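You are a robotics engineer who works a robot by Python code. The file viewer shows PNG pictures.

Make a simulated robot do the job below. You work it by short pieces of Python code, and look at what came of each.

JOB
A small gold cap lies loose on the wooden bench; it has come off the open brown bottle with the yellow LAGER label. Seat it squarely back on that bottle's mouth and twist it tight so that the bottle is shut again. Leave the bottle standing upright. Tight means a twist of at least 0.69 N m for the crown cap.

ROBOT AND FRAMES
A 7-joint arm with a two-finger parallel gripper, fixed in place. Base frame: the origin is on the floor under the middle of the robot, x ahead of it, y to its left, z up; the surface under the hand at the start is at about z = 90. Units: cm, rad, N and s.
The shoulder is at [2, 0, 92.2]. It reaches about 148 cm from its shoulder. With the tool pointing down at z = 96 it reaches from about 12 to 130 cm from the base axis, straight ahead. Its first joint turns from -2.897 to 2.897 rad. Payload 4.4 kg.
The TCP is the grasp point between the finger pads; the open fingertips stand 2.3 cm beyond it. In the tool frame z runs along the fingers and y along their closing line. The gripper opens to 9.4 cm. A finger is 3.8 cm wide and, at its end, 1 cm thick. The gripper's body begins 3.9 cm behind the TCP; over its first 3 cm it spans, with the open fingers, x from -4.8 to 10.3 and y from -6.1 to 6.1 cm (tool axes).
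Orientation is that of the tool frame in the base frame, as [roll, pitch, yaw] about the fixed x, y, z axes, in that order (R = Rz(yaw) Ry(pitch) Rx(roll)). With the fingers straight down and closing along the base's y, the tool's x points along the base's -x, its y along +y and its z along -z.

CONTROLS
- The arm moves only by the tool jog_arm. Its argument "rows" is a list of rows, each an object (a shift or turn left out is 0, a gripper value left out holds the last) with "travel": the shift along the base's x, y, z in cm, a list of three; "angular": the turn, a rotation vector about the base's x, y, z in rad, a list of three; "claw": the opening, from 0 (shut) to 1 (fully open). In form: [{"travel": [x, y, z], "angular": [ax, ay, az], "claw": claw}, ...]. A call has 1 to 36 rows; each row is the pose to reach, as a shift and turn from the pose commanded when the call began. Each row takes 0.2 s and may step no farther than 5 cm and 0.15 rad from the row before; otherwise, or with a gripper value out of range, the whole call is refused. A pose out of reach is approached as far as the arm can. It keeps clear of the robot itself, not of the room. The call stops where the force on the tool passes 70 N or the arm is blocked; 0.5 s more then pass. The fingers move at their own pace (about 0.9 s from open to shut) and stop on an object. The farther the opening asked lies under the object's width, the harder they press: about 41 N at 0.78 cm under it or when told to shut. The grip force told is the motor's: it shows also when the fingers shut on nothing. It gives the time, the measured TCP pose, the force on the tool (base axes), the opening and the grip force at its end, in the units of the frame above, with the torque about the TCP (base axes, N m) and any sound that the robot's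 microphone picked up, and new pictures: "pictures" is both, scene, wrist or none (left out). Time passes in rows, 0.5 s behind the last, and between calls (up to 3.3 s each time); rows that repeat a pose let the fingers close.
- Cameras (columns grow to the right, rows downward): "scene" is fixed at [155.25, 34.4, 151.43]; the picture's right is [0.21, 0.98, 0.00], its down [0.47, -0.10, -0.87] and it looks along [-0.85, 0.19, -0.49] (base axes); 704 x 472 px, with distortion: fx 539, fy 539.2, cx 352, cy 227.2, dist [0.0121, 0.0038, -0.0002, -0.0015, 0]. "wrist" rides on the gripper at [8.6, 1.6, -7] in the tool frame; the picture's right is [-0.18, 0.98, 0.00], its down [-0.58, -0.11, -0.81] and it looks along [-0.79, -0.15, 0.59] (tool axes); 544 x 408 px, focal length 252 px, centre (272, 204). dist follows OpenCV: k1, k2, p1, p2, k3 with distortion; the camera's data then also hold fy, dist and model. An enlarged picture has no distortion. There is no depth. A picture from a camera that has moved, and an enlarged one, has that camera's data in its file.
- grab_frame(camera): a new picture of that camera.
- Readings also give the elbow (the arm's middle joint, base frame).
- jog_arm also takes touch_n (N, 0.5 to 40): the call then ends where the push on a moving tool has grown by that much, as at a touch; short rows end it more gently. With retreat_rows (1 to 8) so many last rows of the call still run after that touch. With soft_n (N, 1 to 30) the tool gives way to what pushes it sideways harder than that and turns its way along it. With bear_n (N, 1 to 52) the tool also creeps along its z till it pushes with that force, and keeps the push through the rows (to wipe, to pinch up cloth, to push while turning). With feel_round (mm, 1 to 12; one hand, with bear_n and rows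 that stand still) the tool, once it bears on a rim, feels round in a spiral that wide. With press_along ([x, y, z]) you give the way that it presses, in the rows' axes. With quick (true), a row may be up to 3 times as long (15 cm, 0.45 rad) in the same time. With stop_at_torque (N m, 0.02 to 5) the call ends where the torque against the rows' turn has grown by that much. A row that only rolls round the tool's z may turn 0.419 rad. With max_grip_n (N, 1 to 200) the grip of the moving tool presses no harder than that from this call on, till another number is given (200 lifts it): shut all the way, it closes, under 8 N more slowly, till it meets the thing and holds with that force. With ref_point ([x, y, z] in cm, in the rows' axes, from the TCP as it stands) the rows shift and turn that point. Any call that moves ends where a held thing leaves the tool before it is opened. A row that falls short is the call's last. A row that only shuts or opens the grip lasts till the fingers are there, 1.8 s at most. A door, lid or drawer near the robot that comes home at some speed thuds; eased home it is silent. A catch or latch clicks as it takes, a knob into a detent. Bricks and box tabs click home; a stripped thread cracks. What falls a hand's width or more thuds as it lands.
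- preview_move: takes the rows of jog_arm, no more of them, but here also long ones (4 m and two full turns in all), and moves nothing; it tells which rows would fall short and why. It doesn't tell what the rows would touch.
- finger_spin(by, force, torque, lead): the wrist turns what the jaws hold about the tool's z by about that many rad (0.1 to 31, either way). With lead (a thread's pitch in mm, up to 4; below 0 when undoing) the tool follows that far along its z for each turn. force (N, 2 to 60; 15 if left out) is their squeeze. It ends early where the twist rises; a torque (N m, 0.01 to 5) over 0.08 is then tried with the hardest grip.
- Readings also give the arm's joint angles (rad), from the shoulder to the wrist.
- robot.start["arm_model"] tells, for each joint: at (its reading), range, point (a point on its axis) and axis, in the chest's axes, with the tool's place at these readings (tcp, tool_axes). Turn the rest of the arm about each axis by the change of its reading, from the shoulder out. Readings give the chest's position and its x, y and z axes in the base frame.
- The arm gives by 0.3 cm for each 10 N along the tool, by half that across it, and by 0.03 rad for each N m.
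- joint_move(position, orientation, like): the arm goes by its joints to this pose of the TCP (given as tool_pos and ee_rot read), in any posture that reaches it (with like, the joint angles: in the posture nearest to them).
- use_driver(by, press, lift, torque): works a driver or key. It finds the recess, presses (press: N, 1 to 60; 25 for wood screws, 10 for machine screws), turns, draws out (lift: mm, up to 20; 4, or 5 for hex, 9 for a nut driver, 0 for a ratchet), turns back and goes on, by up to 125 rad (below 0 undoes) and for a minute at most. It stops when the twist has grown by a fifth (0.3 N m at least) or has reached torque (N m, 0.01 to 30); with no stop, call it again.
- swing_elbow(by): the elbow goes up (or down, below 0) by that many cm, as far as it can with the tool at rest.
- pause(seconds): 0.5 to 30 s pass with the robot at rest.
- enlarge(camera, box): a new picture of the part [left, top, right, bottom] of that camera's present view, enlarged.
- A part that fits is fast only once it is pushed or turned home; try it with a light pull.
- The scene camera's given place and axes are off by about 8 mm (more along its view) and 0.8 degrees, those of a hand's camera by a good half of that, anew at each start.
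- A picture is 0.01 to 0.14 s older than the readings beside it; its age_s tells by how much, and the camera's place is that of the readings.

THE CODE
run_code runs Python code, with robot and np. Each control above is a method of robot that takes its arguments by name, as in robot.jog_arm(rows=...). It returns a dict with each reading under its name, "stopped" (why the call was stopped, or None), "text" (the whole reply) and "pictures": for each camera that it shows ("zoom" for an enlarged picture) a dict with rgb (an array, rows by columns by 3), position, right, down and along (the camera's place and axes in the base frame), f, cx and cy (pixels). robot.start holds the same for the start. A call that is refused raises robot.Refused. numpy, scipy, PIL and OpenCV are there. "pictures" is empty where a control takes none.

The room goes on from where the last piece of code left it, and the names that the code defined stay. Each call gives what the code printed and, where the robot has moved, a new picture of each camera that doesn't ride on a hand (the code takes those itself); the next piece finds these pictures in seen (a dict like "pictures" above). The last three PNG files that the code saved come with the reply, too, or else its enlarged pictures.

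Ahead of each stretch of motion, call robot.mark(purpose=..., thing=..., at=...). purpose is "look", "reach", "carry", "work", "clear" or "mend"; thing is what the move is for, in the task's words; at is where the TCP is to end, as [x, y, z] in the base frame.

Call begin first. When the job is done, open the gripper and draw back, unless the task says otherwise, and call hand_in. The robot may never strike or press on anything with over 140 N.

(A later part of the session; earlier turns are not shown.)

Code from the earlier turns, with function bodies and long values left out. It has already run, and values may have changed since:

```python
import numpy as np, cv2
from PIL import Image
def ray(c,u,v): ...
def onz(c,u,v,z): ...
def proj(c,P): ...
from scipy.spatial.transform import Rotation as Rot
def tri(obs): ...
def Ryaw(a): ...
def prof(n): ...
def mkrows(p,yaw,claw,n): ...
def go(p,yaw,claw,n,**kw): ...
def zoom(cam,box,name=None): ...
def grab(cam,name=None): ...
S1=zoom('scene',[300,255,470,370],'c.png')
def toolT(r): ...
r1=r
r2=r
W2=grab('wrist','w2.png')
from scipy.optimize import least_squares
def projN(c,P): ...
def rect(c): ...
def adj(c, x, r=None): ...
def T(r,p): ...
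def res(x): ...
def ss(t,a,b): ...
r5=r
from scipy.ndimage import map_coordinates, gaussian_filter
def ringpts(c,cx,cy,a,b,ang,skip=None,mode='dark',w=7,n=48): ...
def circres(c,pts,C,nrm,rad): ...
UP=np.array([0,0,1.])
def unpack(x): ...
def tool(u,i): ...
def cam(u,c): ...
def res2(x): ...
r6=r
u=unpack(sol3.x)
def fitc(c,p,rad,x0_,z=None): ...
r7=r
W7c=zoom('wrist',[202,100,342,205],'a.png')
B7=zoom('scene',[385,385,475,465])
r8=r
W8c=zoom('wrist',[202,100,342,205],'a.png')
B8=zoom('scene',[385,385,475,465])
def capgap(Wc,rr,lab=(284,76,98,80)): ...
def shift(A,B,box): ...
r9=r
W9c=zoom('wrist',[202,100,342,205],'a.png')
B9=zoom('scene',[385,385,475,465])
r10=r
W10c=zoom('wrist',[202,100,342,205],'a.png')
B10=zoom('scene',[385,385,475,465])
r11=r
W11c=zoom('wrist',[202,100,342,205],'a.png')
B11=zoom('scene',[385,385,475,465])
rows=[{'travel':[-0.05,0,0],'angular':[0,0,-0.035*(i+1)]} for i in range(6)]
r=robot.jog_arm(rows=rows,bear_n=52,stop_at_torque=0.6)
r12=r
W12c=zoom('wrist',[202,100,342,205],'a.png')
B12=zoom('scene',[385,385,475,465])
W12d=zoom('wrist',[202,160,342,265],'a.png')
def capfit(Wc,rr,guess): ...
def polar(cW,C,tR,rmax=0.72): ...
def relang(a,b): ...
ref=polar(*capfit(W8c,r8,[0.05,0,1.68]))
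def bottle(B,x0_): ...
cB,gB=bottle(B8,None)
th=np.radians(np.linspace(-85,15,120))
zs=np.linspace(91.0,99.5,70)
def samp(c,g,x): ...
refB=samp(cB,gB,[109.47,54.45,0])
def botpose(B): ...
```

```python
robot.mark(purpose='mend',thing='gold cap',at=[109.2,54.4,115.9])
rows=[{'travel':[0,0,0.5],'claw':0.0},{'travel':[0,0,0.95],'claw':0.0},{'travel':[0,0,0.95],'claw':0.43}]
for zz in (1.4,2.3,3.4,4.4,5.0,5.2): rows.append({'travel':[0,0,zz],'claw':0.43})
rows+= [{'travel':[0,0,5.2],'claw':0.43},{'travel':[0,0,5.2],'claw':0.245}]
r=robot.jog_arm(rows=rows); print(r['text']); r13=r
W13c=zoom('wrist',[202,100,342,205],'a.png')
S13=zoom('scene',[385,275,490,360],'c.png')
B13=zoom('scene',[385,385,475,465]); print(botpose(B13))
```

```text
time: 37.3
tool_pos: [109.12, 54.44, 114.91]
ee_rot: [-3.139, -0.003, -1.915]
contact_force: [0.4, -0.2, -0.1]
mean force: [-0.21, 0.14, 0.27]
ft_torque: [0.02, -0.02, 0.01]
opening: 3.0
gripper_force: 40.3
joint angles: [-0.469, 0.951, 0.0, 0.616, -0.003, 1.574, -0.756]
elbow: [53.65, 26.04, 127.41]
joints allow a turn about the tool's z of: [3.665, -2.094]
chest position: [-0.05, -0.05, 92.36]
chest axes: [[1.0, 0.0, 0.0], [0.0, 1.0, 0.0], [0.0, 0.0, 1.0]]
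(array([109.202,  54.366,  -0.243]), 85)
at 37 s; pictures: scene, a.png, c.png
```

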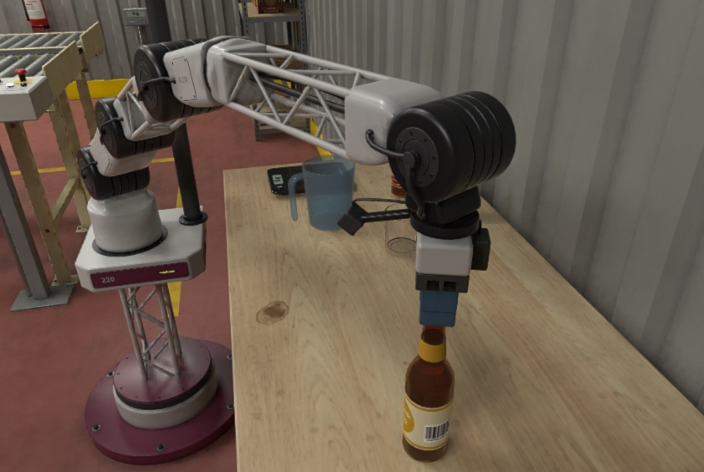

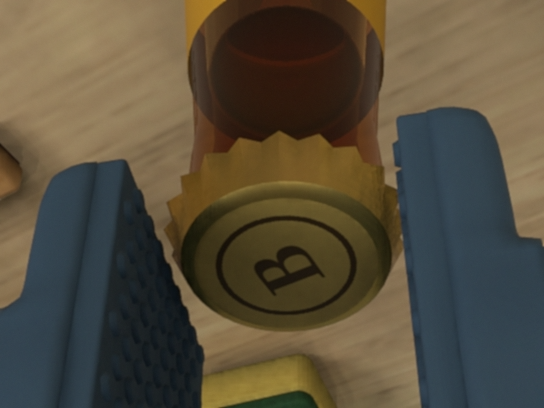

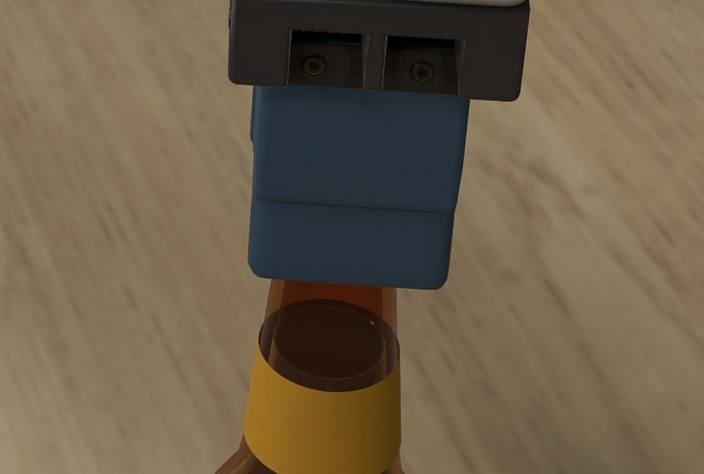

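```python
cW,C,tR=capfit(W13c,r13,[0.05,0,2.0]); print('cap in tool',tR.T@(C-toolT(r13)[0]),C,relang(ref,polar(cW,C,tR)))
am=robot.start['arm_model']
def fk(q):
    p=np.array(am['tcp'],float); Rm=np.eye(3)
    for i in range(6,-1,-1):
        Q=Rot.from_rotvec(np.array(am['axis'][i])*(q[i]-am['at'][i])).as_matrix(); o=np.array(am['point'][i]); p=o+Q@(p-o); Rm=Q@Rm
    return p+np.array([-0.05,-0.05,92.36])
for rr in (r5,r6,r7,r8,r9,r10,r11,r12,r13): print(np.round(fk(rr['joint angles'])-rr['tool_pos'],2),rr['contact_force'])
robot.mark(purpose='mend',thing='gold cap',at=[109.15,54.4,115.6])
rows=[{'claw':0.38},{'travel':[0,0,0.4],'claw':0.38},{'travel':[0,0,0.75],'claw':0.38},{'travel':[0,0,0.75],'claw':0.38},{'travel':[0,0,0.75],'claw':0.26}]
r=robot.jog_arm(rows=rows); print(r['text']); r14=r
W14c=zoom('wrist',[202,100,342,205],'a.png')
S14=zoom('scene',[385,275,490,360],'c.png')
cW,C,tR=capfit(W14c,r14,[0.05,0,2.75]); print('cap in tool',tR.T@(C-toolT(r14)[0]),C,relang(ref,polar(cW,C,tR)))
```

```text
cap in tool [-0.023 -0.033  1.885] [109.161  54.444 113.025] (np.float64(-0.36215581978882305), np.float64(0.9936504942018817))
[-0.1  -0.08  0.16] [-0.2, -0.2, 0.0]
[ 0.07 -0.04 -0.07] [-1.6, -0.2, 1.1]
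[-0.01 -0.07 -0.09] [-1.2, 0.9, 14.8]
[-0.08 -0.04  0.09] [0.5, 0.2, 1.3]
[ 0.03 -0.02  0.09] [-1.5, 0.3, 44.5]
[ 0.08 -0.04 -0.02] [-1.0, 0.2, 44.2]
[ 0.07 -0.12  0.14] [-4.7, -0.8, 50.3]
[ 0.05 -0.11 -0.08] [-1.9, 1.1, 33.7]
[ 0.14 -0.18  0.16] [0.4, -0.2, -0.1]
time: 39.3
tool_pos: [109.26, 54.5, 115.56]
ee_rot: [-3.139, -0.003, -1.915]
contact_force: [-0.1, 0.3, -0.1]
mean force: [-0.26, -0.39, 0.13]
ft_torque: [0.01, 0.01, 0.01]
opening: 2.38
gripper_force: 0.0
joint angles: [-0.469, 0.958, -0.007, 0.602, -0.003, 1.588, -0.757]
elbow: [53.88, 26.47, 127.45]
joints allow a turn about the tool's z of: [3.665, -2.094]
chest position: [-0.05, -0.05, 92.36]
chest axes: [[1.0, 0.0, 0.0], [0.0, 1.0, 0.0], [0.0, 0.0, 1.0]]
cap in tool [0.214 0.084 2.666] [109.112  54.317 112.895] (np.float64(-0.36215581978882305), np.float64(0.9914232643914104))
at 39 s; pictures: scene, a.png, c.png
```

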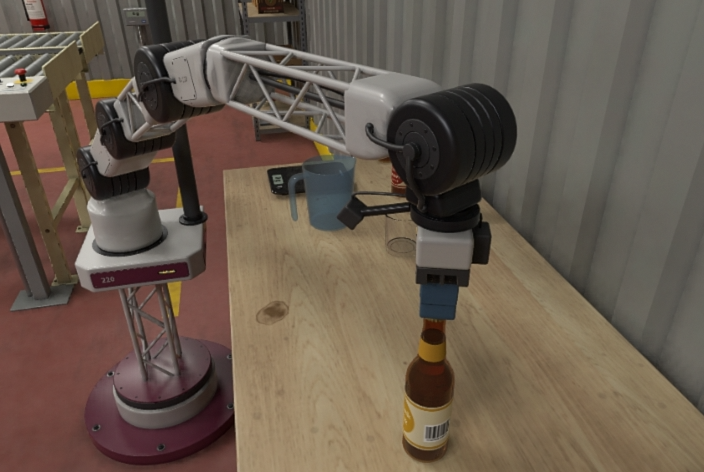

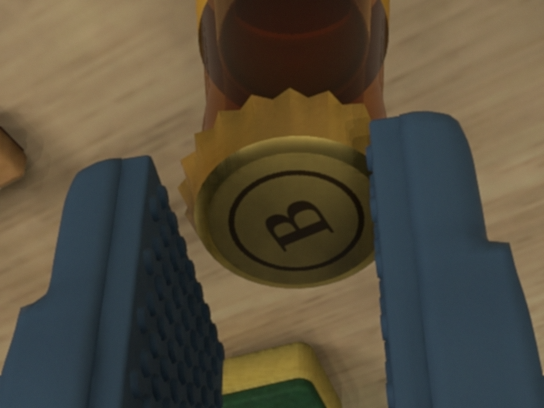

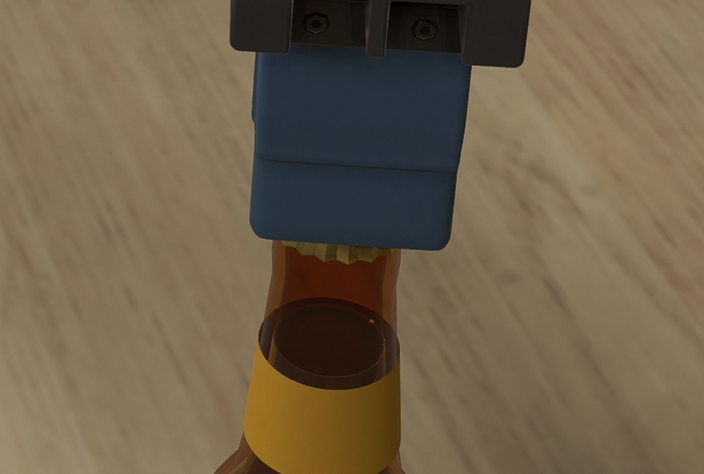

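```python
robot.mark(purpose='work',thing='gold cap',at=[109.15,54.38,115.15])
rows=[{'travel':[-0.1,-0.12,-0.1]},{'travel':[-0.1,-0.12,-0.22]},{'travel':[-0.1,-0.12,-0.32]},{'travel':[-0.1,-0.12,-0.42]},{'travel':[-0.1,-0.12,-0.5]}]
r=robot.jog_arm(rows=rows); print(r['text']); r15=r
W15c=zoom('wrist',[202,100,342,205],'a.png')
S15=zoom('scene',[385,275,490,360],'c.png')
cW,C,tR=capfit(W15c,r15,[0.05,0,2.3]); print('cap in tool',tR.T@(C-toolT(r15)[0]),C,relang(ref,polar(cW,C,tR)))
```

```text
time: 40.6
tool_pos: [109.18, 54.21, 115.21]
ee_rot: [-3.139, -0.001, -1.915]
contact_force: [-0.3, -0.5, 3.7]
ft_torque: [0.0, 0.02, 0.02]
opening: 2.42
gripper_force: 0.5
joint angles: [-0.469, 0.949, 0.0, 0.618, -0.002, 1.578, -0.757]
elbow: [53.52, 25.95, 127.81]
joints allow a turn about the tool's z of: [3.665, -2.094]
chest position: [-0.05, -0.05, 92.36]
chest axes: [[1.0, 0.0, 0.0], [0.0, 1.0, 0.0], [0.0, 0.0, 1.0]]
cap in tool [-0.176 -0.027  2.282] [109.27   54.362 112.928] (np.float64(-0.36215581978882305), np.float64(0.991259659963924))
at 41 s; pictures: scene, a.png, c.png
```

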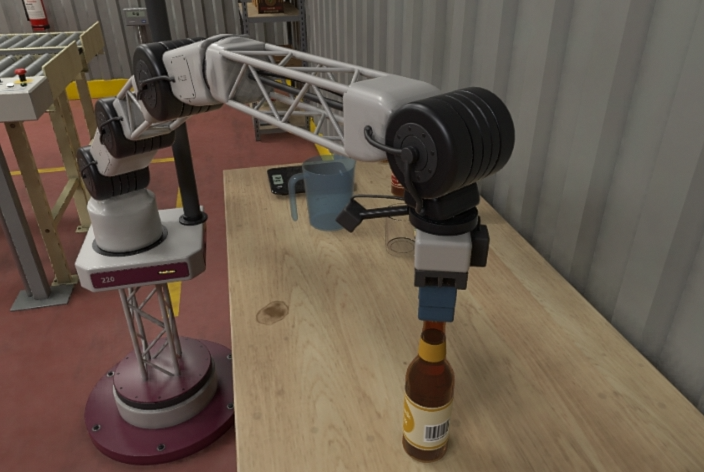

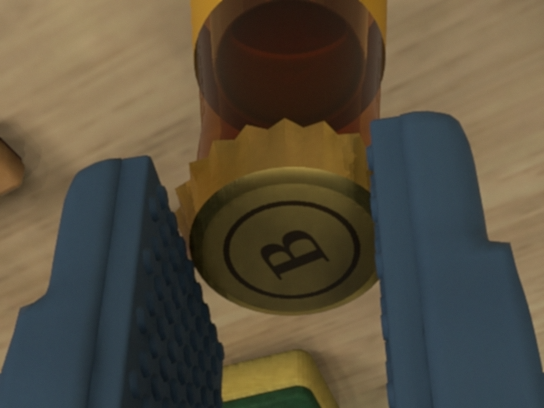

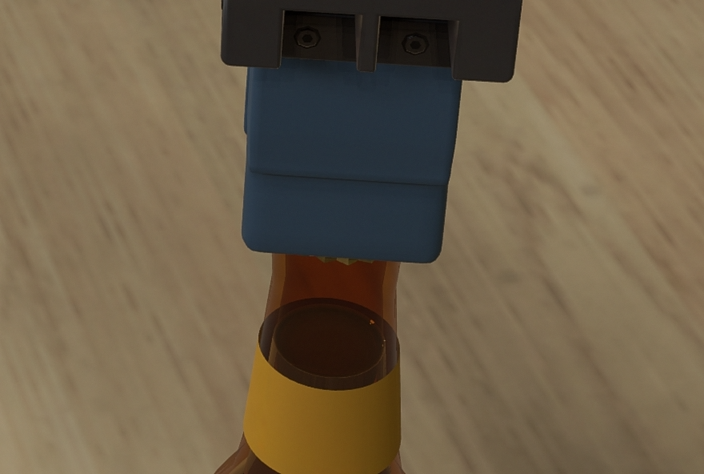

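```python
robot.mark(purpose='work',thing='gold cap',at=[109.15,54.35,115.1])
rows=[{'travel':[0,0.04,0]} for _ in range(9)]
r=robot.jog_arm(rows=rows,bear_n=52); print(r['text']); r16=r
W16c=zoom('wrist',[202,100,342,205],'a.png')
S16=zoom('scene',[385,275,490,360],'c.png')
B16=zoom('scene',[385,385,475,465]); print(botpose(B16))
cW,C,tR=capfit(W16c,r16,[-0.1,0,2.25]); print('cap in tool',tR.T@(C-toolT(r16)[0]),C,relang(ref,polar(cW,C,tR)))
print(shift(S15,S16,(240,370,410,440)))
```

```text
time: 42.6
tool_pos: [109.08, 54.32, 115.21]
ee_rot: [-3.133, 0.008, -1.914]
contact_force: [0.5, -0.6, 52.2]
mean force: [-0.06, -0.87, 40.94]
ft_torque: [0.04, 0.16, 0.05]
opening: 2.42
gripper_force: 0.6
joint angles: [-0.469, 0.939, 0.005, 0.628, 0.0, 1.557, -0.757]
elbow: [53.36, 25.69, 127.79]
joints allow a turn about the tool's z of: [3.665, -2.094]
chest position: [-0.09, -0.07, 92.36]
chest axes: [[1.0, 0.0, 0.0005], [0.0, 1.0, 0.0002], [-0.0005, -0.0002, 1.0]]
(array([109.187,  54.372,  -0.243]), 81)
cap in tool [-0.232 -0.018  2.282] [109.2    54.543 112.93 ] (np.float64(-0.3577924966588384), np.float64(0.9925142229532194))
(0, -1, 0.997)
at 43 s; pictures: scene, a.png, c.png
```

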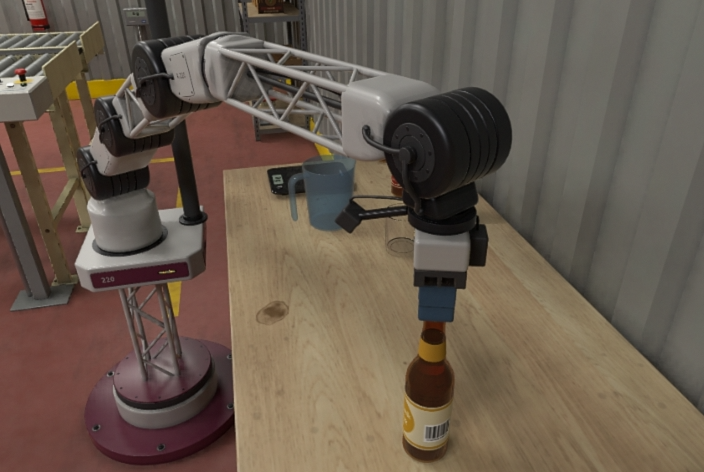

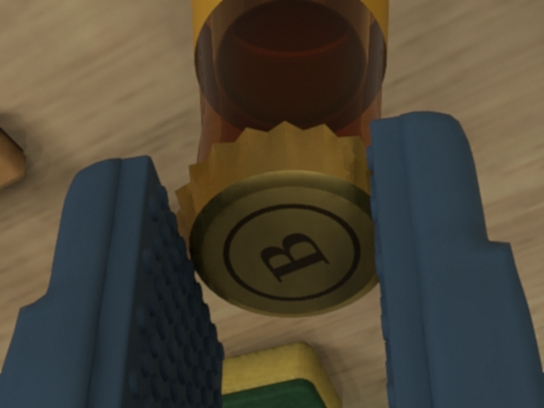

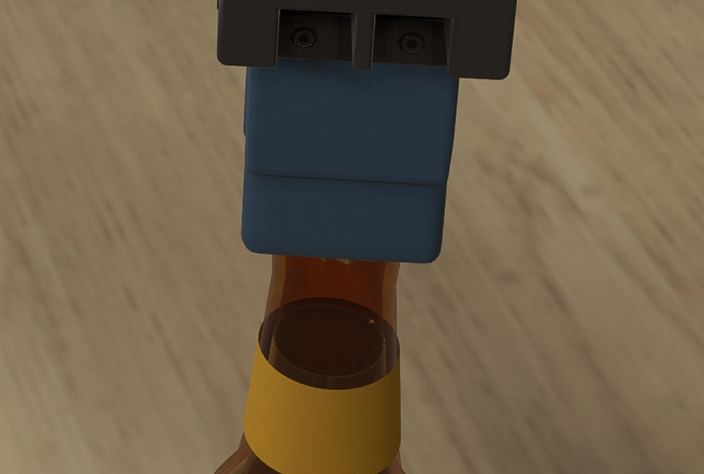

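```python
rows=[{'travel':[0,0,-0.12]},{'travel':[0,0,-0.24]},{'travel':[0,0,-0.33]}]
r=robot.jog_arm(rows=rows); print(r['text']); r17=r
```

```text
time: 43.3
tool_pos: [109.07, 54.31, 115.21]
ee_rot: [-3.133, 0.008, -1.914]
contact_force: [1.9, -0.1, 57.1]
ft_torque: [0.02, 0.19, -0.03]
opening: 2.42
gripper_force: 0.4
joint angles: [-0.469, 0.937, 0.007, 0.63, 0.0, 1.555, -0.757]
elbow: [53.46, 25.97, 128.14]
joints allow a turn about the tool's z of: [3.665, -2.094]
chest position: [-0.09, -0.07, 92.36]
chest axes: [[1.0, 0.0, 0.0005], [0.0, 1.0, 0.0003], [-0.0005, -0.0003, 1.0]]
at 43 s; pictures: scene
```

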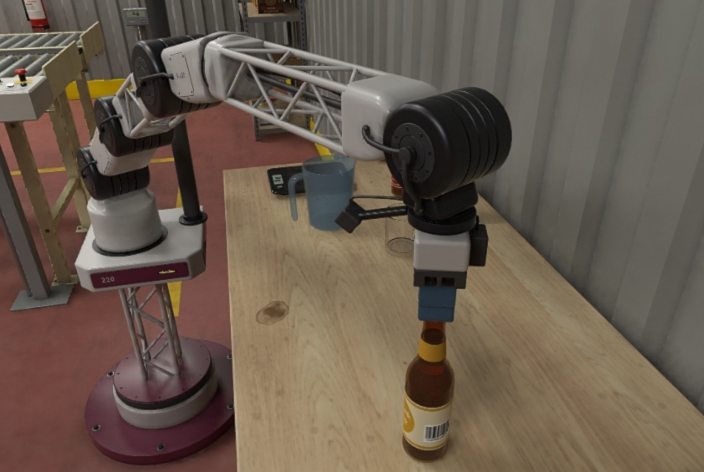

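```python
robot.mark(purpose='work',thing='gold cap',at=[109.1,54.3,115.2])
rows=[{'travel':[0.02,0,-0.2]},{'travel':[0.03,0,-0.42]}]+[{'travel':[0.03,0,-0.42],'angular':[0,0,-0.03*(i+1)]} for i in range(7)]
r=robot.jog_arm(rows=rows,stop_at_torque=0.78,ref_point=[0.08,0.15,-2.3]); print(r['text']); r18=r
W18c=zoom('wrist',[202,100,342,205],'a.png')
S18=zoom('scene',[385,275,490,360],'c.png')
B18=zoom('scene',[385,385,475,465]); print(botpose(B18))
cW,C,tR=capfit(W18c,r18,[-0.2,0,2.25]); print('cap in tool',tR.T@(C-toolT(r18)[0]),C,relang(ref,polar(cW,C,tR)))
```

```text
time: 46.2
tool_pos: [108.97, 54.3, 115.18]
ee_rot: [-3.129, 0.012, -2.103]
contact_force: [-0.3, -2.3, 61.9]
ft_torque: [0.08, 0.24, 0.63]
opening: 2.38
gripper_force: 0.0
joint angles: [-0.469, 0.932, 0.01, 0.635, -0.003, 1.548, -0.567]
elbow: [53.07, 25.98, 128.37]
joints allow a turn about the tool's z of: [3.491, -2.443]
chest position: [-0.09, -0.08, 92.36]
chest axes: [[1.0, -0.0001, 0.0005], [0.0001, 1.0, 0.0003], [-0.0005, -0.0003, 1.0]]
(array([109.163,  54.373,  -0.264]), 93)
cap in tool [-0.179 -0.134  2.223] [109.214  54.395 112.961] (np.float64(-0.445058959258553), np.float64(0.9882426029377913))
at 46 s; pictures: scene, a.png, c.png
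```

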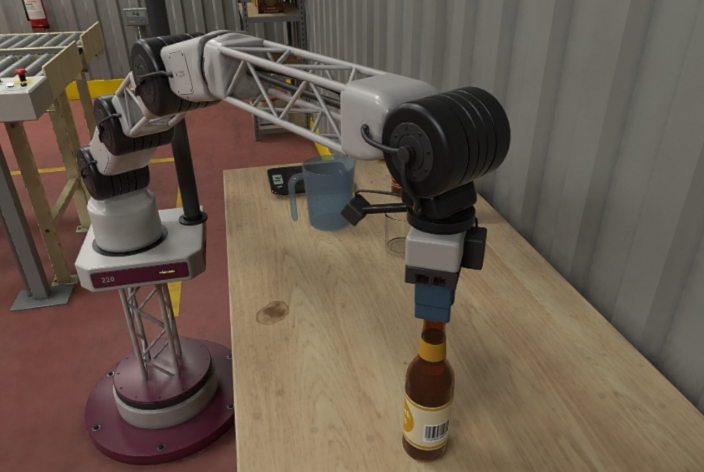

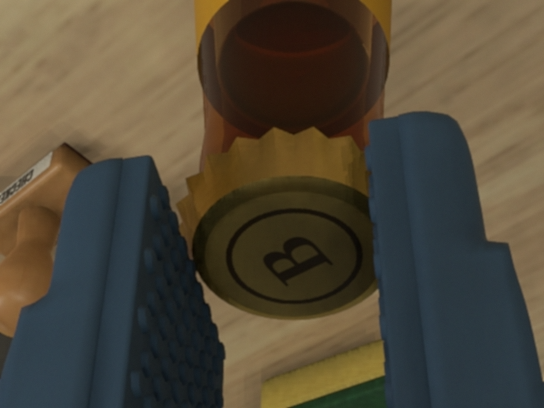

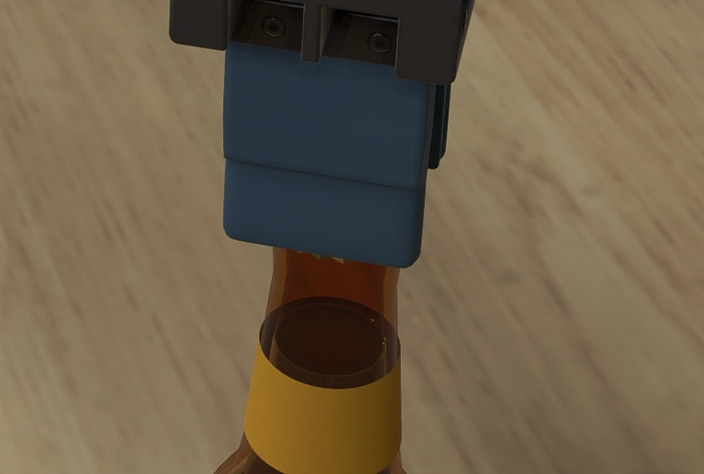

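```python
tp,tR=toolT(r18); zt=tR[:,2]; lev=np.cross(zt,[0,0,-1.]); print('tool z',zt,'levelling turn',lev)
def cop(rr,Cw):
    F=np.array(rr['contact_force']); Tq=np.array(rr['ft_torque'])*100; Tq=Tq-np.cross([0,0,-2.3],F)
    p=np.array([-Tq[1]/F[2],Tq[0]/F[2],0]); tp,tR=toolT(rr); return p,tR.T@p,tR.T@(p-np.r_[(Cw-tp)[:2],0])
print(cop(r18,C))
rv=lev*1.35; rv[2]=0
robot.mark(purpose='work',thing='gold cap',at=[109.05,54.35,115.2])
rows=[{'travel':[0,0.02*s,-0.15*s],'angular':list(map(float,rv*s))} for s in (0.35,0.7,1,1,1)]
r=robot.jog_arm(rows=rows,ref_point=[0.2,0.1,-2.3]); print(r['text']); r19=r
W19c=zoom('wrist',[202,100,342,205],'a.png')
B19=zoom('scene',[385,385,475,465]); print(botpose(B19))
cW,C,tR=capfit(W19c,r19,[-0.2,-0.1,2.25]); print('cap in tool',tR.T@(C-toolT(r19)[0]),C,relang(ref,polar(cW,C,tR))); print(cop(r19,C),tR[:,2])
```

```text
tool z [ 0.017  0.004 -1.   ] levelling turn [-0.004  0.017  0.   ]
(array([-0.377,  0.215,  0.   ]), array([ 0.006,  0.433, -0.006]), array([ 0.212,  0.595, -0.01 ]))
time: 47.3
tool_pos: [109.1, 54.27, 115.06]
ee_rot: [3.138, 0.004, -2.118]
contact_force: [-2.0, -3.5, 67.6]
mean force: [-3.05, -3.74, 67.63]
ft_torque: [0.0, -0.05, 0.43]
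opening: 2.38
gripper_force: 0.0
joint angles: [-0.468, 0.946, 0.003, 0.618, 0.005, 1.574, -0.557]
elbow: [53.48, 26.16, 127.63]
joints allow a turn about the tool's z of: [3.491, -2.443]
chest position: [-0.1, -0.08, 92.36]
chest axes: [[1.0, 0.0, 0.0006], [0.0, 1.0, 0.0003], [-0.0006, -0.0003, 1.0]]
(array([109.155,  54.379,  -0.281]), 105)
cap in tool [-0.251 -0.14   2.039] [109.348  54.423 113.021] (np.float64(-0.45378560551852587), np.float64(0.9886983742336055))
(array([0.142, 0.119, 0.   ]), array([-0.176, -0.059,  0.   ]), array([ 0.084,  0.073, -0.   ])) [-0.001  0.005 -1.   ]
at 47 s; pictures: scene, a.png
```

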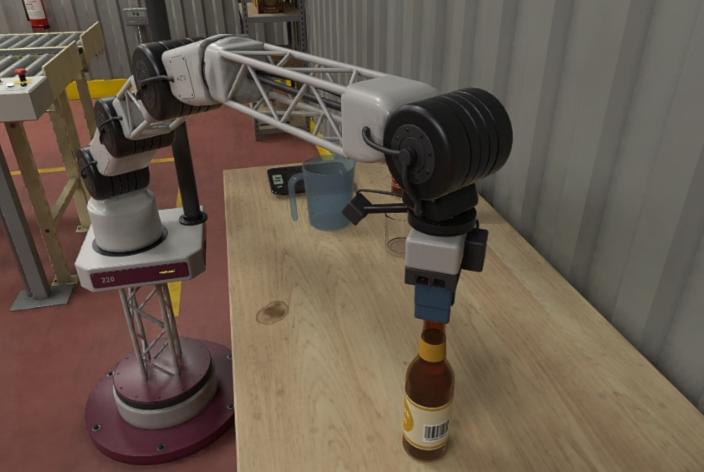

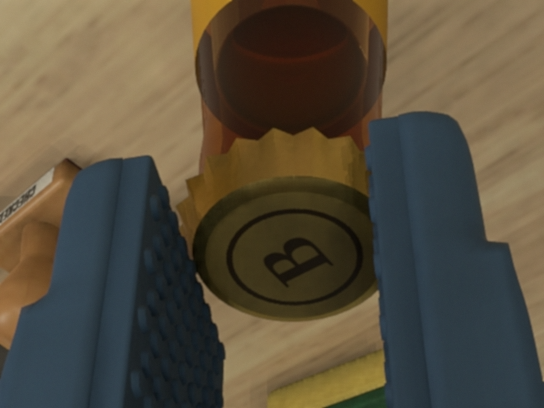

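```python
robot.mark(purpose='work',thing='gold cap',at=[109.05,54.25,115.1])
rows=[{'travel':[-0.04,-0.05,0.08],'angular':[0,0,-0.03*(i+1)]} for i in range(4)]
r=robot.jog_arm(rows=rows,stop_at_torque=0.48,ref_point=[0.18,0.12,-2.3]); print(r['text']); r20=r
W20c=zoom('wrist',[202,100,342,205],'a.png')
B20=zoom('scene',[385,385,475,465]); print(botpose(B20))
cW,C,tR=capfit(W20c,r20,[-0.2,-0.1,2.25]); print('cap in tool',tR.T@(C-toolT(r20)[0]),C,relang(ref,polar(cW,C,tR))); print(cop(r20,C),tR[:,2])
```

```text
time: 48.9
tool_pos: [108.94, 54.33, 115.19]
ee_rot: [3.137, -0.002, -2.225]
contact_force: [0.1, -2.6, 64.5]
ft_torque: [-0.09, -0.02, 0.65]
opening: 2.39
gripper_force: 0.1
joint angles: [-0.469, 0.948, 0.003, 0.616, 0.002, 1.58, -0.447]
elbow: [53.31, 26.05, 127.37]
joints allow a turn about the tool's z of: [3.316, -2.443]
chest position: [-0.09, -0.07, 92.36]
chest axes: [[1.0, 0.0, 0.0006], [0.0, 1.0, 0.0003], [-0.0006, -0.0003, 1.0]]
(array([109.095,  54.422,  -0.316]), 124)
cap in tool [-0.327 -0.148  2.357] [109.245  54.502 112.832] (np.float64(-0.5235987755982983), np.float64(0.9921788473284027))
(array([ 0.027, -0.047,  0.   ]), array([ 0.02, -0.05, -0.  ]), array([0.343, 0.087, 0.001])) [-0.005  0.001 -1.   ]
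at 49 s; pictures: scene, a.png
```

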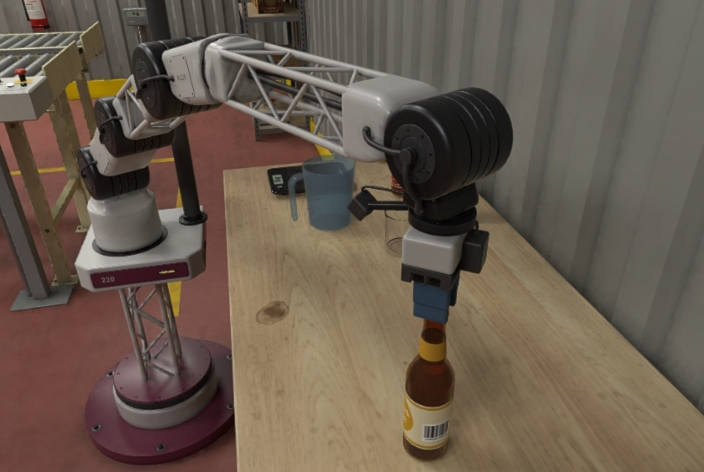

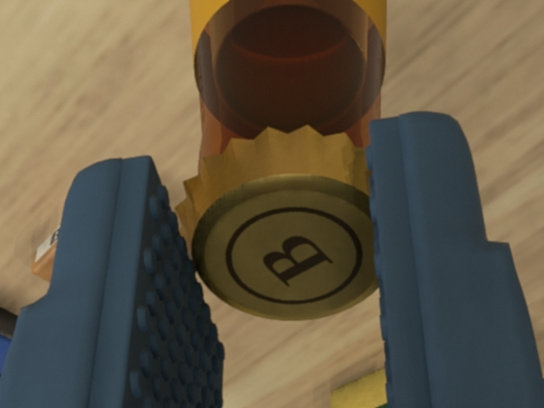

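```python
robot.mark(purpose='work',thing='gold cap',at=[108.95,54.3,115.15])
rows=[{'travel':[0,-0.04,-0.12],'angular':[0,0,-0.05*(i+1)]} for i in range(3)]
r=robot.jog_arm(rows=rows,stop_at_torque=0.14,ref_point=[0.25,0.15,-2.3]); print(r['text']); r21=r
W21c=zoom('wrist',[202,100,342,205],'a.png')
B21=zoom('scene',[385,385,475,465]); print(botpose(B21))
cW,C,tR=capfit(W21c,r21,[-0.25,-0.1,2.28]); print('cap in tool',tR.T@(C-toolT(r21)[0]),C,relang(ref,polar(cW,C,tR)))
```

```text
time: 50.1
tool_pos: [108.94, 54.31, 115.18]
ee_rot: [3.137, 0.002, -2.376]
contact_force: [1.5, 0.7, 68.2]
ft_torque: [-0.07, -0.06, 0.65]
opening: 2.43
gripper_force: 0.7
joint angles: [-0.469, 0.944, 0.005, 0.62, 0.005, 1.573, -0.297]
elbow: [53.62, 26.22, 127.62]
joints allow a turn about the tool's z of: [3.142, -2.618]
chest position: [-0.1, -0.07, 92.36]
chest axes: [[1.0, 0.0, 0.0006], [0.0, 1.0, 0.0003], [-0.0006, -0.0003, 1.0]]
(array([109.088,  54.416,  -0.324]), 130)
cap in tool [-0.149  0.016  2.206] [109.033  54.435 112.974] (np.float64(-0.5628686837681727), np.float64(0.9929772527447247))
at 50 s; pictures: scene, a.png
```

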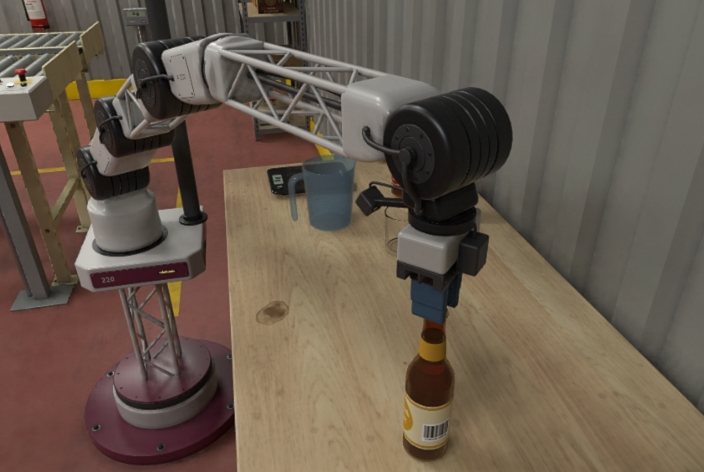

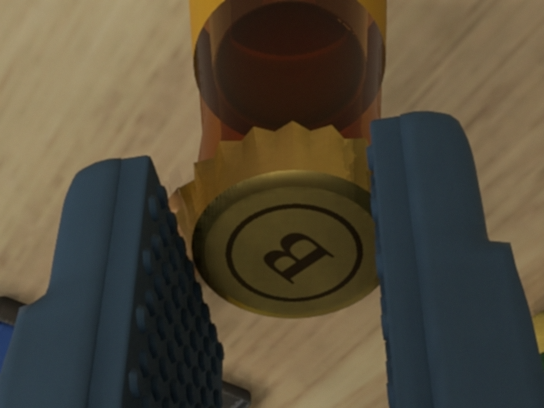

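```python
robot.mark(purpose='work',thing='gold cap',at=[108.95,54.3,115.15])
rows=[{'travel':[0,0,zz],'angular':[0,0,0.02],'claw':0.26} for zz in (0.8,2.2,3.4,3.8,3.8)]
rows+=[{'travel':[0,0,3.8],'angular':[0,0,0.02],'claw':0.295}]*2
rows+=[{'travel':[0,0,zz],'angular':[0,0,0.02],'claw':0.295} for zz in (3.3,2.4,1.5,0.9,0.55,0.4,0.4,0.4)]
r=robot.jog_arm(rows=rows); print(r['text']); r22=r
W22c=zoom('wrist',[202,100,342,205],'a.png')
B22=zoom('scene',[385,385,475,465]); print(botpose(B22))
cW,C,tR=capfit(W22c,r22,[-0.2,0,2.25]); print('cap in tool',tR.T@(C-toolT(r22)[0]),C,relang(ref,polar(cW,C,tR))); print(cop(r22,C),tR[:,2])
```

```text
time: 53.1
tool_pos: [108.93, 54.33, 115.14]
ee_rot: [-3.131, 0.002, -2.374]
contact_force: [-1.2, 2.8, 59.5]
mean force: [-1.49, 2.04, 59.94]
ft_torque: [-0.63, -0.56, -0.01]
opening: 2.83
gripper_force: 0.1
joint angles: [-0.471, 0.939, 0.009, 0.623, -0.01, 1.566, -0.297]
elbow: [53.6, 26.24, 127.87]
joints allow a turn about the tool's z of: [3.316, -2.618]
chest position: [-0.09, -0.07, 92.36]
chest axes: [[1.0, 0.0, 0.0005], [0.0, 1.0, 0.0002], [-0.0005, -0.0002, 1.0]]
(array([109.105,  54.392,  -0.33 ]), 173)
cap in tool [-0.206 -0.124  2.326] [109.184  54.369 112.815] (np.float64(-0.5672320068981573), np.float64(0.9769181857229321))
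(array([ 0.988, -1.167,  0.   ]), array([ 0.1  , -1.525,  0.016]), array([ 0.31 , -1.377,  0.014])) [ 0.009 -0.006 -1.   ]
at 53 s; pictures: scene, a.png
```

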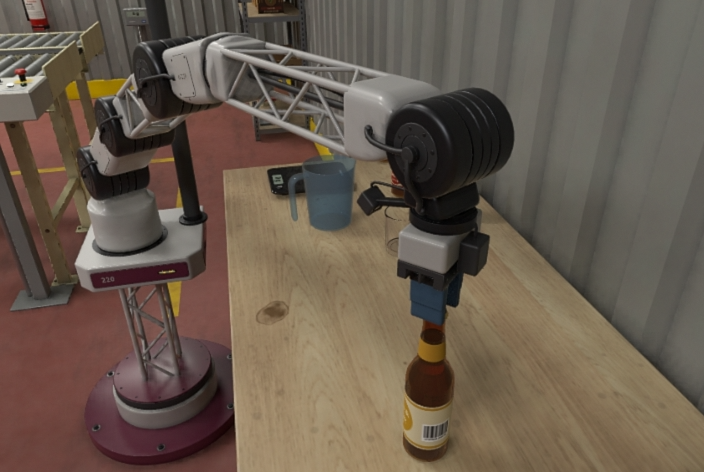

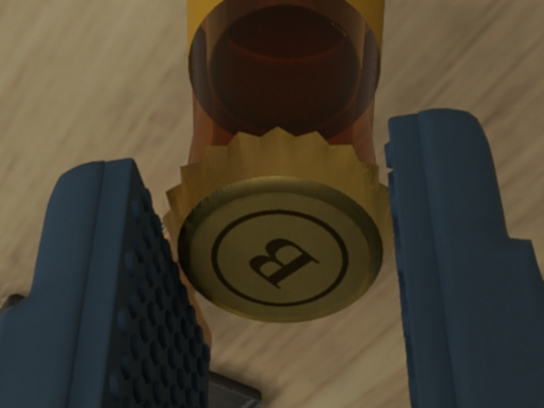

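```python
tp,tR=toolT(r22); al=0.08
refB_=tR@np.array([-0.2,-1.415,2.3]); sh=tR[:,1]*0.08; sh[2]=0
robot.mark(purpose='work',thing='gold cap',at=list(map(float,np.round(tp+tR[:,1]*0.2-[0,0,0.1],2))))
rows=[{'travel':list(map(float,sh*s)),'angular':list(map(float,tR[:,0]*al*s))} for s in (0.15,0.4,0.65,0.88,1,1,1)]
r=robot.jog_arm(rows=rows,ref_point=list(map(float,refB_))); print(r['text']); r23=r
def capfit2(Wc,rr,Cw):
    cW=adj(Wc,u['xw']); C=np.array(Cw,float)
    for wdt in (16,8,5):
        th=np.linspace(0,2*np.pi,40,endpoint=False)
        P=C+u['rr']*np.c_[np.cos(th),np.sin(th),0*th]
        (ex,ey),(ea,eb),an=cv2.fitEllipse(projN(cW,P).astype(np.float32))
        p=ringpts(Wc,ex-.5,ey-.5,ea/2,eb/2,np.radians(an),w=wdt)
        C=least_squares(lambda x:circres(cW,p,x,UP,u['rr']),C,loss='cauchy',f_scale=0.01).x
    return cW,C,np.diag([-1.,1,-1])
def state(rr,name='a.png'):
    Wc=zoom('wrist',[202,100,342,205],name); B=zoom('scene',[385,385,475,465]); bp=botpose(B)[0]
    cW,C,Rr=capfit2(Wc,rr,[109.15,54.4,112.9]); a=relang(ref,polar(cW,C,Rr)); tp,tR=toolT(rr)
    print('bottle',bp,'cap',C,'in tool',tR.T@(C-tp),'cap angle',np.round(a,3),'cap on bottle',round(a[0]-bp[2],3))
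    F=np.array(rr.get('mean force',rr['contact_force'])); Tq=np.array(rr['ft_torque'])*100
    Tc=Tq+np.cross(tp-C,F); Tb=Tq+np.cross(tp-np.r_[C[:2],90],F)
    print('twist about the cap axis',Tc[2]/100,'load centre top',np.array([-Tc[1],Tc[0]])/F[2],'base',np.array([-Tb[1],Tb[0]])/(F[2]+5.5),'tool y',tR[:,1])
    return Wc,B
W23c,B23=state(r23)
S23=zoom('scene',[385,275,490,360],'c.png')
```

```text
time: 54.6
tool_pos: [108.74, 54.63, 114.9]
ee_rot: [-3.049, 0.0, -2.375]
contact_force: [-1.2, 1.3, 58.6]
mean force: [-1.51, 1.56, 58.46]
ft_torque: [-0.65, -0.63, -0.03]
opening: 2.91
gripper_force: 2.3
joint angles: [-0.485, 0.92, 0.021, 0.646, -0.089, 1.531, -0.278]
elbow: [52.45, 26.74, 128.58]
joints allow a turn about the tool's z of: [3.142, -2.618]
chest position: [-0.09, -0.07, 92.36]
chest axes: [[1.0, 0.0, 0.0005], [0.0, 1.0, 0.0002], [-0.0005, -0.0002, 1.0]]
bottle [109.102  54.421  -0.331] cap [109.182  54.432 112.888] in tool [-0.181 -0.261  2.045] cap angle [-0.559  0.986] cap on bottle -0.228
twist about the cap axis -0.033906685784923736 load centre top [ 0.687 -0.967] base [ 1.169 -1.443] tool y [-0.691  0.717 -0.092]
at 55 s; pictures: scene, a.png, c.png
```

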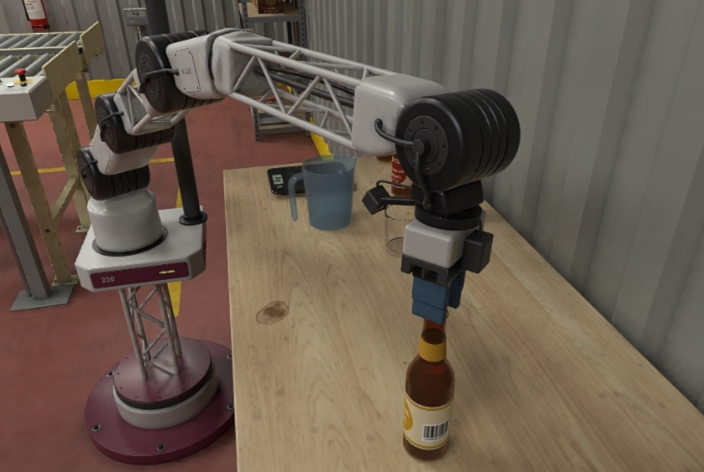

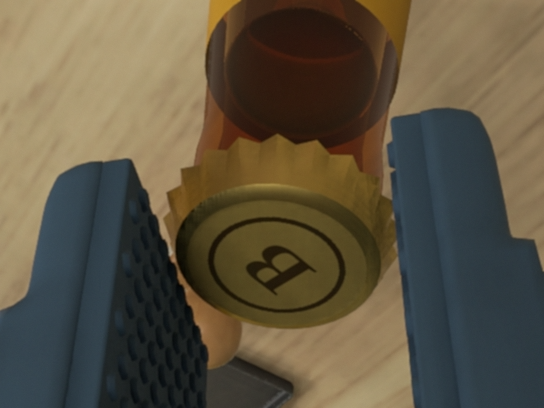

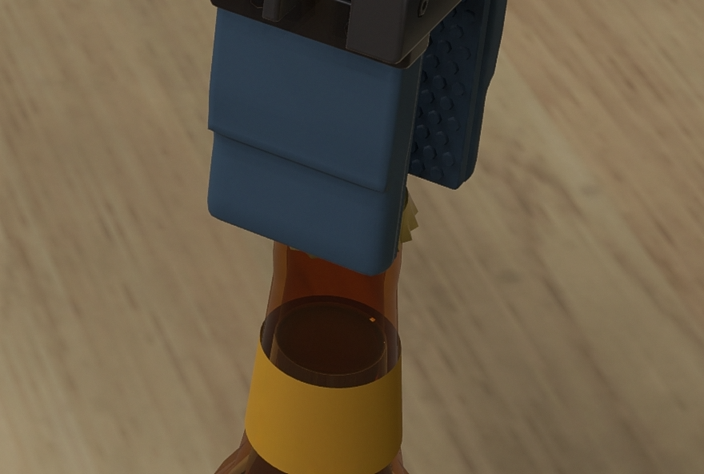

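```python
tp,tR=toolT(r23); sh=tR[:,1]*0.1; sh[2]=-0.45
rows=[{'travel':list(map(float,sh*s)),'claw':0.295} for s in (0.5,1)]+[{'travel':list(map(float,sh)),'claw':0.0}]*4
r=robot.jog_arm(rows=rows,max_grip_n=32); print(r['text']); r24=r
W24c,B24=state(r24)
```

```text
time: 60.7
tool_pos: [108.72, 54.66, 114.86]
ee_rot: [-3.037, 0.0, -2.378]
contact_force: [0.3, -2.0, 66.7]
mean force: [-0.49, -1.79, 66.76]
ft_torque: [-0.77, -0.73, 0.07]
opening: 2.82
gripper_force: 29.3
joint angles: [-0.489, 0.916, 0.023, 0.649, -0.101, 1.522, -0.274]
elbow: [52.53, 27.14, 128.53]
joints allow a turn about the tool's z of: [3.142, -2.618]
chest position: [-0.1, -0.07, 92.36]
chest axes: [[1.0, 0.0, 0.0006], [0.0, 1.0, 0.0003], [-0.0006, -0.0003, 1.0]]
bottle [109.103  54.433  -0.334] cap [109.217  54.514 112.893] in tool [-0.258 -0.241  2.003] cap angle [-0.559  0.987] cap on bottle -0.225
twist about the cap axis 0.07960407418400338 load centre top [ 0.611 -0.955] base [ 0.72  -0.315] tool y [-0.688  0.718 -0.104]
at 61 s; pictures: scene, a.png
```

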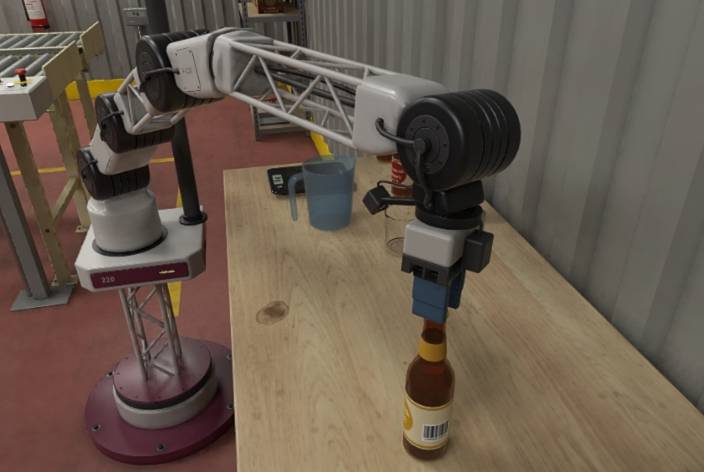

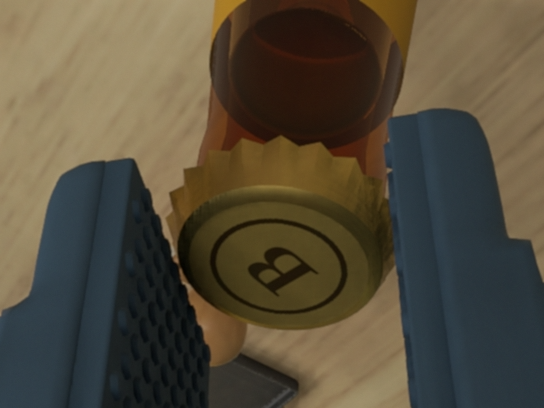

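```python
tp,tR=toolT(r24)
robot.mark(purpose='work',thing='gold cap',at=[108.75,54.7,114.85])
rows=[{'travel':[0,0,0.04],'claw':0.0}]+[{'travel':[0,0,0.04],'angular':[0,0,-0.04*(i+1)],'claw':0.0} for i in range(5)]
r=robot.jog_arm(rows=rows,max_grip_n=39,stop_at_torque=0.72,ref_point=[0.45,-0.2,-2.0]); print(r['text']); r25=r
W25c,B25=state(r25)
S25=zoom('scene',[385,275,490,360],'c.png')
```

```text
time: 63.3
tool_pos: [108.86, 54.82, 114.94]
ee_rot: [-3.045, 0.0, -2.564]
contact_force: [2.7, -0.1, 64.2]
ft_torque: [-0.8, -0.52, 0.53]
opening: 2.61
gripper_force: 40.5
joint angles: [-0.489, 0.939, 0.012, 0.623, -0.096, 1.56, -0.089]
elbow: [53.04, 27.0, 127.85]
joints allow a turn about the tool's z of: [2.967, -2.793]
chest position: [-0.1, -0.07, 92.36]
chest axes: [[1.0, 0.0, 0.0006], [0.0, 1.0, 0.0003], [-0.0006, -0.0003, 1.0]]
bottle [109.111  54.405  -0.361] cap [109.227  54.555 112.883] in tool [-0.163 -0.222  2.088] cap angle [-0.602  0.983] cap on bottle -0.242
twist about the cap axis 0.5232236661493115 load centre top [ 0.357 -0.978] base [-0.558 -0.868] tool y [-0.543  0.834 -0.096]
at 66 s; pictures: scene, a.png, c.png
```

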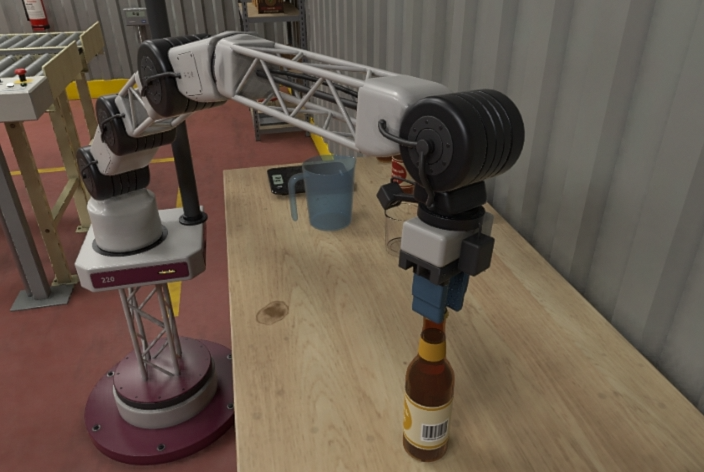

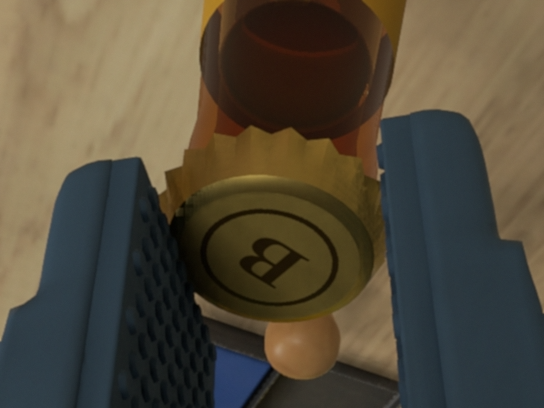

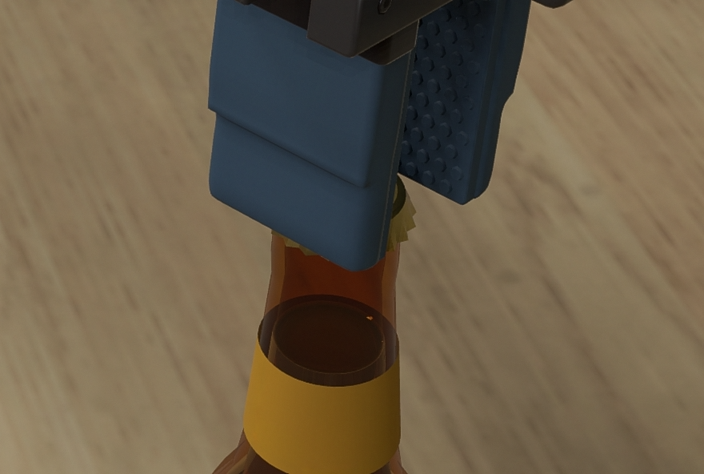

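```python
W26=grab('wrist','b.png')
S26=zoom('scene',[340,190,520,330],'c.png')
W26c,B26=state(r25)
print(shift(W25c,W26c,(230,230,330,300)),shift(W25c,W26c,(80,150,160,220)))
# housing's near lower edge in the wrist picture (tool frame), nominal z=-3.9
cW=adj(W2,u['xw']); tp,tR=toolT(r2)
for uv in ((112,272),(272,260),(443,247)):
    p,d=ray(cW,*uv); p=tR.T@(p-tp); d=tR.T@d; print('edge',p+d*(-3.9-p[2])/d[2])
# housing corners in the scene picture S1, taken with the tool at r1
cS=adj(S1,u['xs']); tp,tR=toolT(r1)
for uv in ((157,151),(365,123),(153,79),(367,49),(172,150),(339,126),(175,177),(338,153),(180,325),(323,304)):
    p,d=ray(cS,*uv); p=tR.T@(p-tp); d=tR.T@d
    print(uv,[np.round(p+d*(yy-p[1])/d[1],2) for yy in (-5.2,-4.3,-3.8)])
print(Rot.from_matrix(tR).as_euler('xyz'))
```

```text
bottle [109.092  54.382  -0.37 ] cap [109.108  54.364 112.967] in tool [ 0.041 -0.325  2.014] cap angle [-0.598  0.982] cap on bottle -0.227
twist about the cap axis 0.5179291075940897 load centre top [ 0.479 -0.787] base [-0.448 -0.692] tool y [-0.543  0.834 -0.096]
(-1, 0, 0.99) (1, 0, 0.998)
edge [ 2.349 -4.768 -3.9  ]
edge [ 2.33   0.288 -3.9  ]
edge [ 2.325  4.714 -3.9  ]
(157, 151) [array([ 2.51, -5.2 , -4.29]), array([ 2.35, -4.3 , -3.63]), array([ 2.26, -3.8 , -3.26])]
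(365, 123) [array([-2.54, -5.2 , -4.23]), array([-2.81, -4.3 , -3.56]), array([-2.96, -3.8 , -3.19])]
(153, 79) [array([ 2.55, -5.2 , -6.32]), array([ 2.39, -4.3 , -5.7 ]), array([ 2.3 , -3.8 , -5.36])]
(367, 49) [array([-2.54, -5.2 , -6.33]), array([-2.82, -4.3 , -5.71]), array([-2.97, -3.8 , -5.37])]
(172, 150) [array([ 2.16, -5.2 , -4.26]), array([ 1.98, -4.3 , -3.59]), array([ 1.89, -3.8 , -3.23])]
(339, 126) [array([-1.89, -5.2 , -4.25]), array([-2.15, -4.3 , -3.59]), array([-2.3 , -3.8 , -3.22])]
(175, 177) [array([ 2.1 , -5.2 , -3.47]), array([ 1.93, -4.3 , -2.79]), array([ 1.83, -3.8 , -2.41])]
(338, 153) [array([-1.88, -5.2 , -3.47]), array([-2.14, -4.3 , -2.79]), array([-2.28, -3.8 , -2.41])]
(180, 325) [array([ 2.08, -5.2 ,  1.03]), array([ 1.91, -4.3 ,  1.8 ]), array([ 1.81, -3.8 ,  2.23])]
(323, 304) [array([-1.55, -5.2 ,  1.09]), array([-1.81, -4.3 ,  1.87]), array([-1.95, -3.8 ,  2.3 ])]
[ 3.14   0.001 -1.571]
at 69 s; pictures: b.png, c.png, a.png
```

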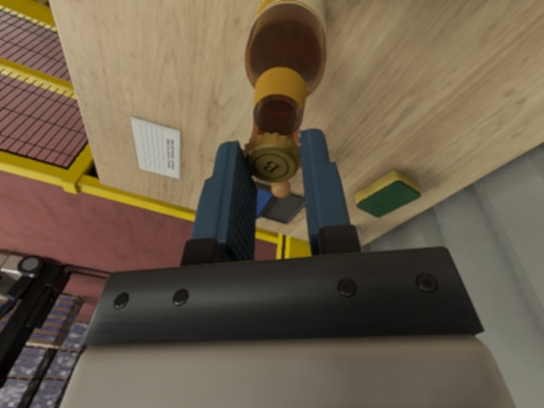

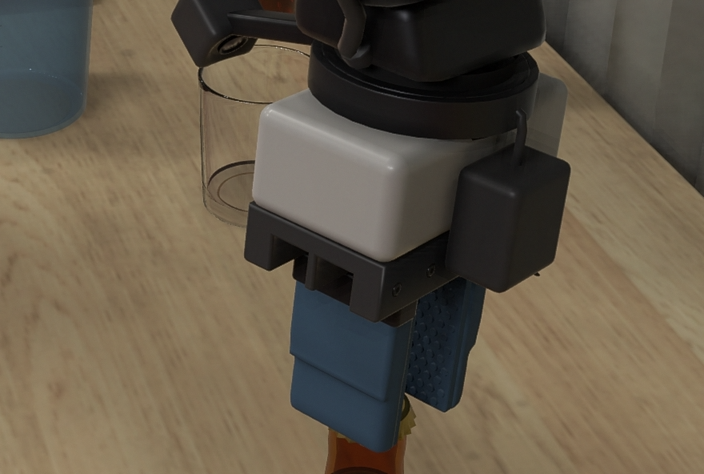

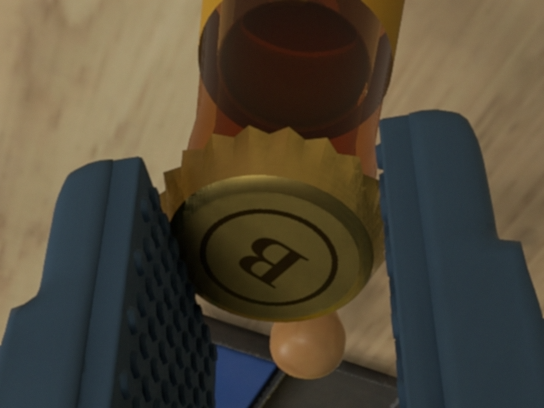

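```python
robot.mark(purpose='mend',thing='gold cap',at=[108.9,54.7,115.7])
rows=[{'claw':0.315}]+[{'travel':[0,0,zz],'claw':0.315} for zz in (0.6,1.6,2.7,3.7,4.4,4.8)]+[{'travel':[0,0,4.9],'claw':0.5}]
r=robot.jog_arm(rows=rows,max_grip_n=200); print(r['text']); r27=r
W27c=zoom('wrist',[202,100,342,205],'a.png'); B27=zoom('scene',[385,385,475,465]); bp=botpose(B27)[0]
cW,C,Rr=capfit2(W27c,r27,[109.12,54.41,112.9]); a=relang(ref,polar(cW,C,Rr)); print(bp,C,a,a[0]-bp[2])
S27=zoom('scene',[385,275,490,360],'c.png')
```

```text
time: 72.5
tool_pos: [109.06, 54.84, 115.92]
ee_rot: [-3.075, -0.021, -2.574]
contact_force: [-0.9, -0.1, -0.9]
ft_torque: [-0.04, -0.02, -0.01]
opening: 4.7
gripper_force: 0.1
joint angles: [-0.483, 0.963, -0.002, 0.583, -0.068, 1.614, -0.086]
elbow: [53.73, 27.08, 126.59]
joints allow a turn about the tool's z of: [2.967, -2.793]
chest position: [-0.05, -0.05, 92.36]
chest axes: [[1.0, 0.0, 0.0], [0.0, 1.0, 0.0], [0.0, 0.0, 1.0]]
[109.097  54.385  -0.373] [109.046  54.65  112.99 ] (np.float64(-0.589048622548086), np.float64(0.9914063674234793)) -0.21639246912725923
at 73 s; pictures: scene, a.png, c.png
```

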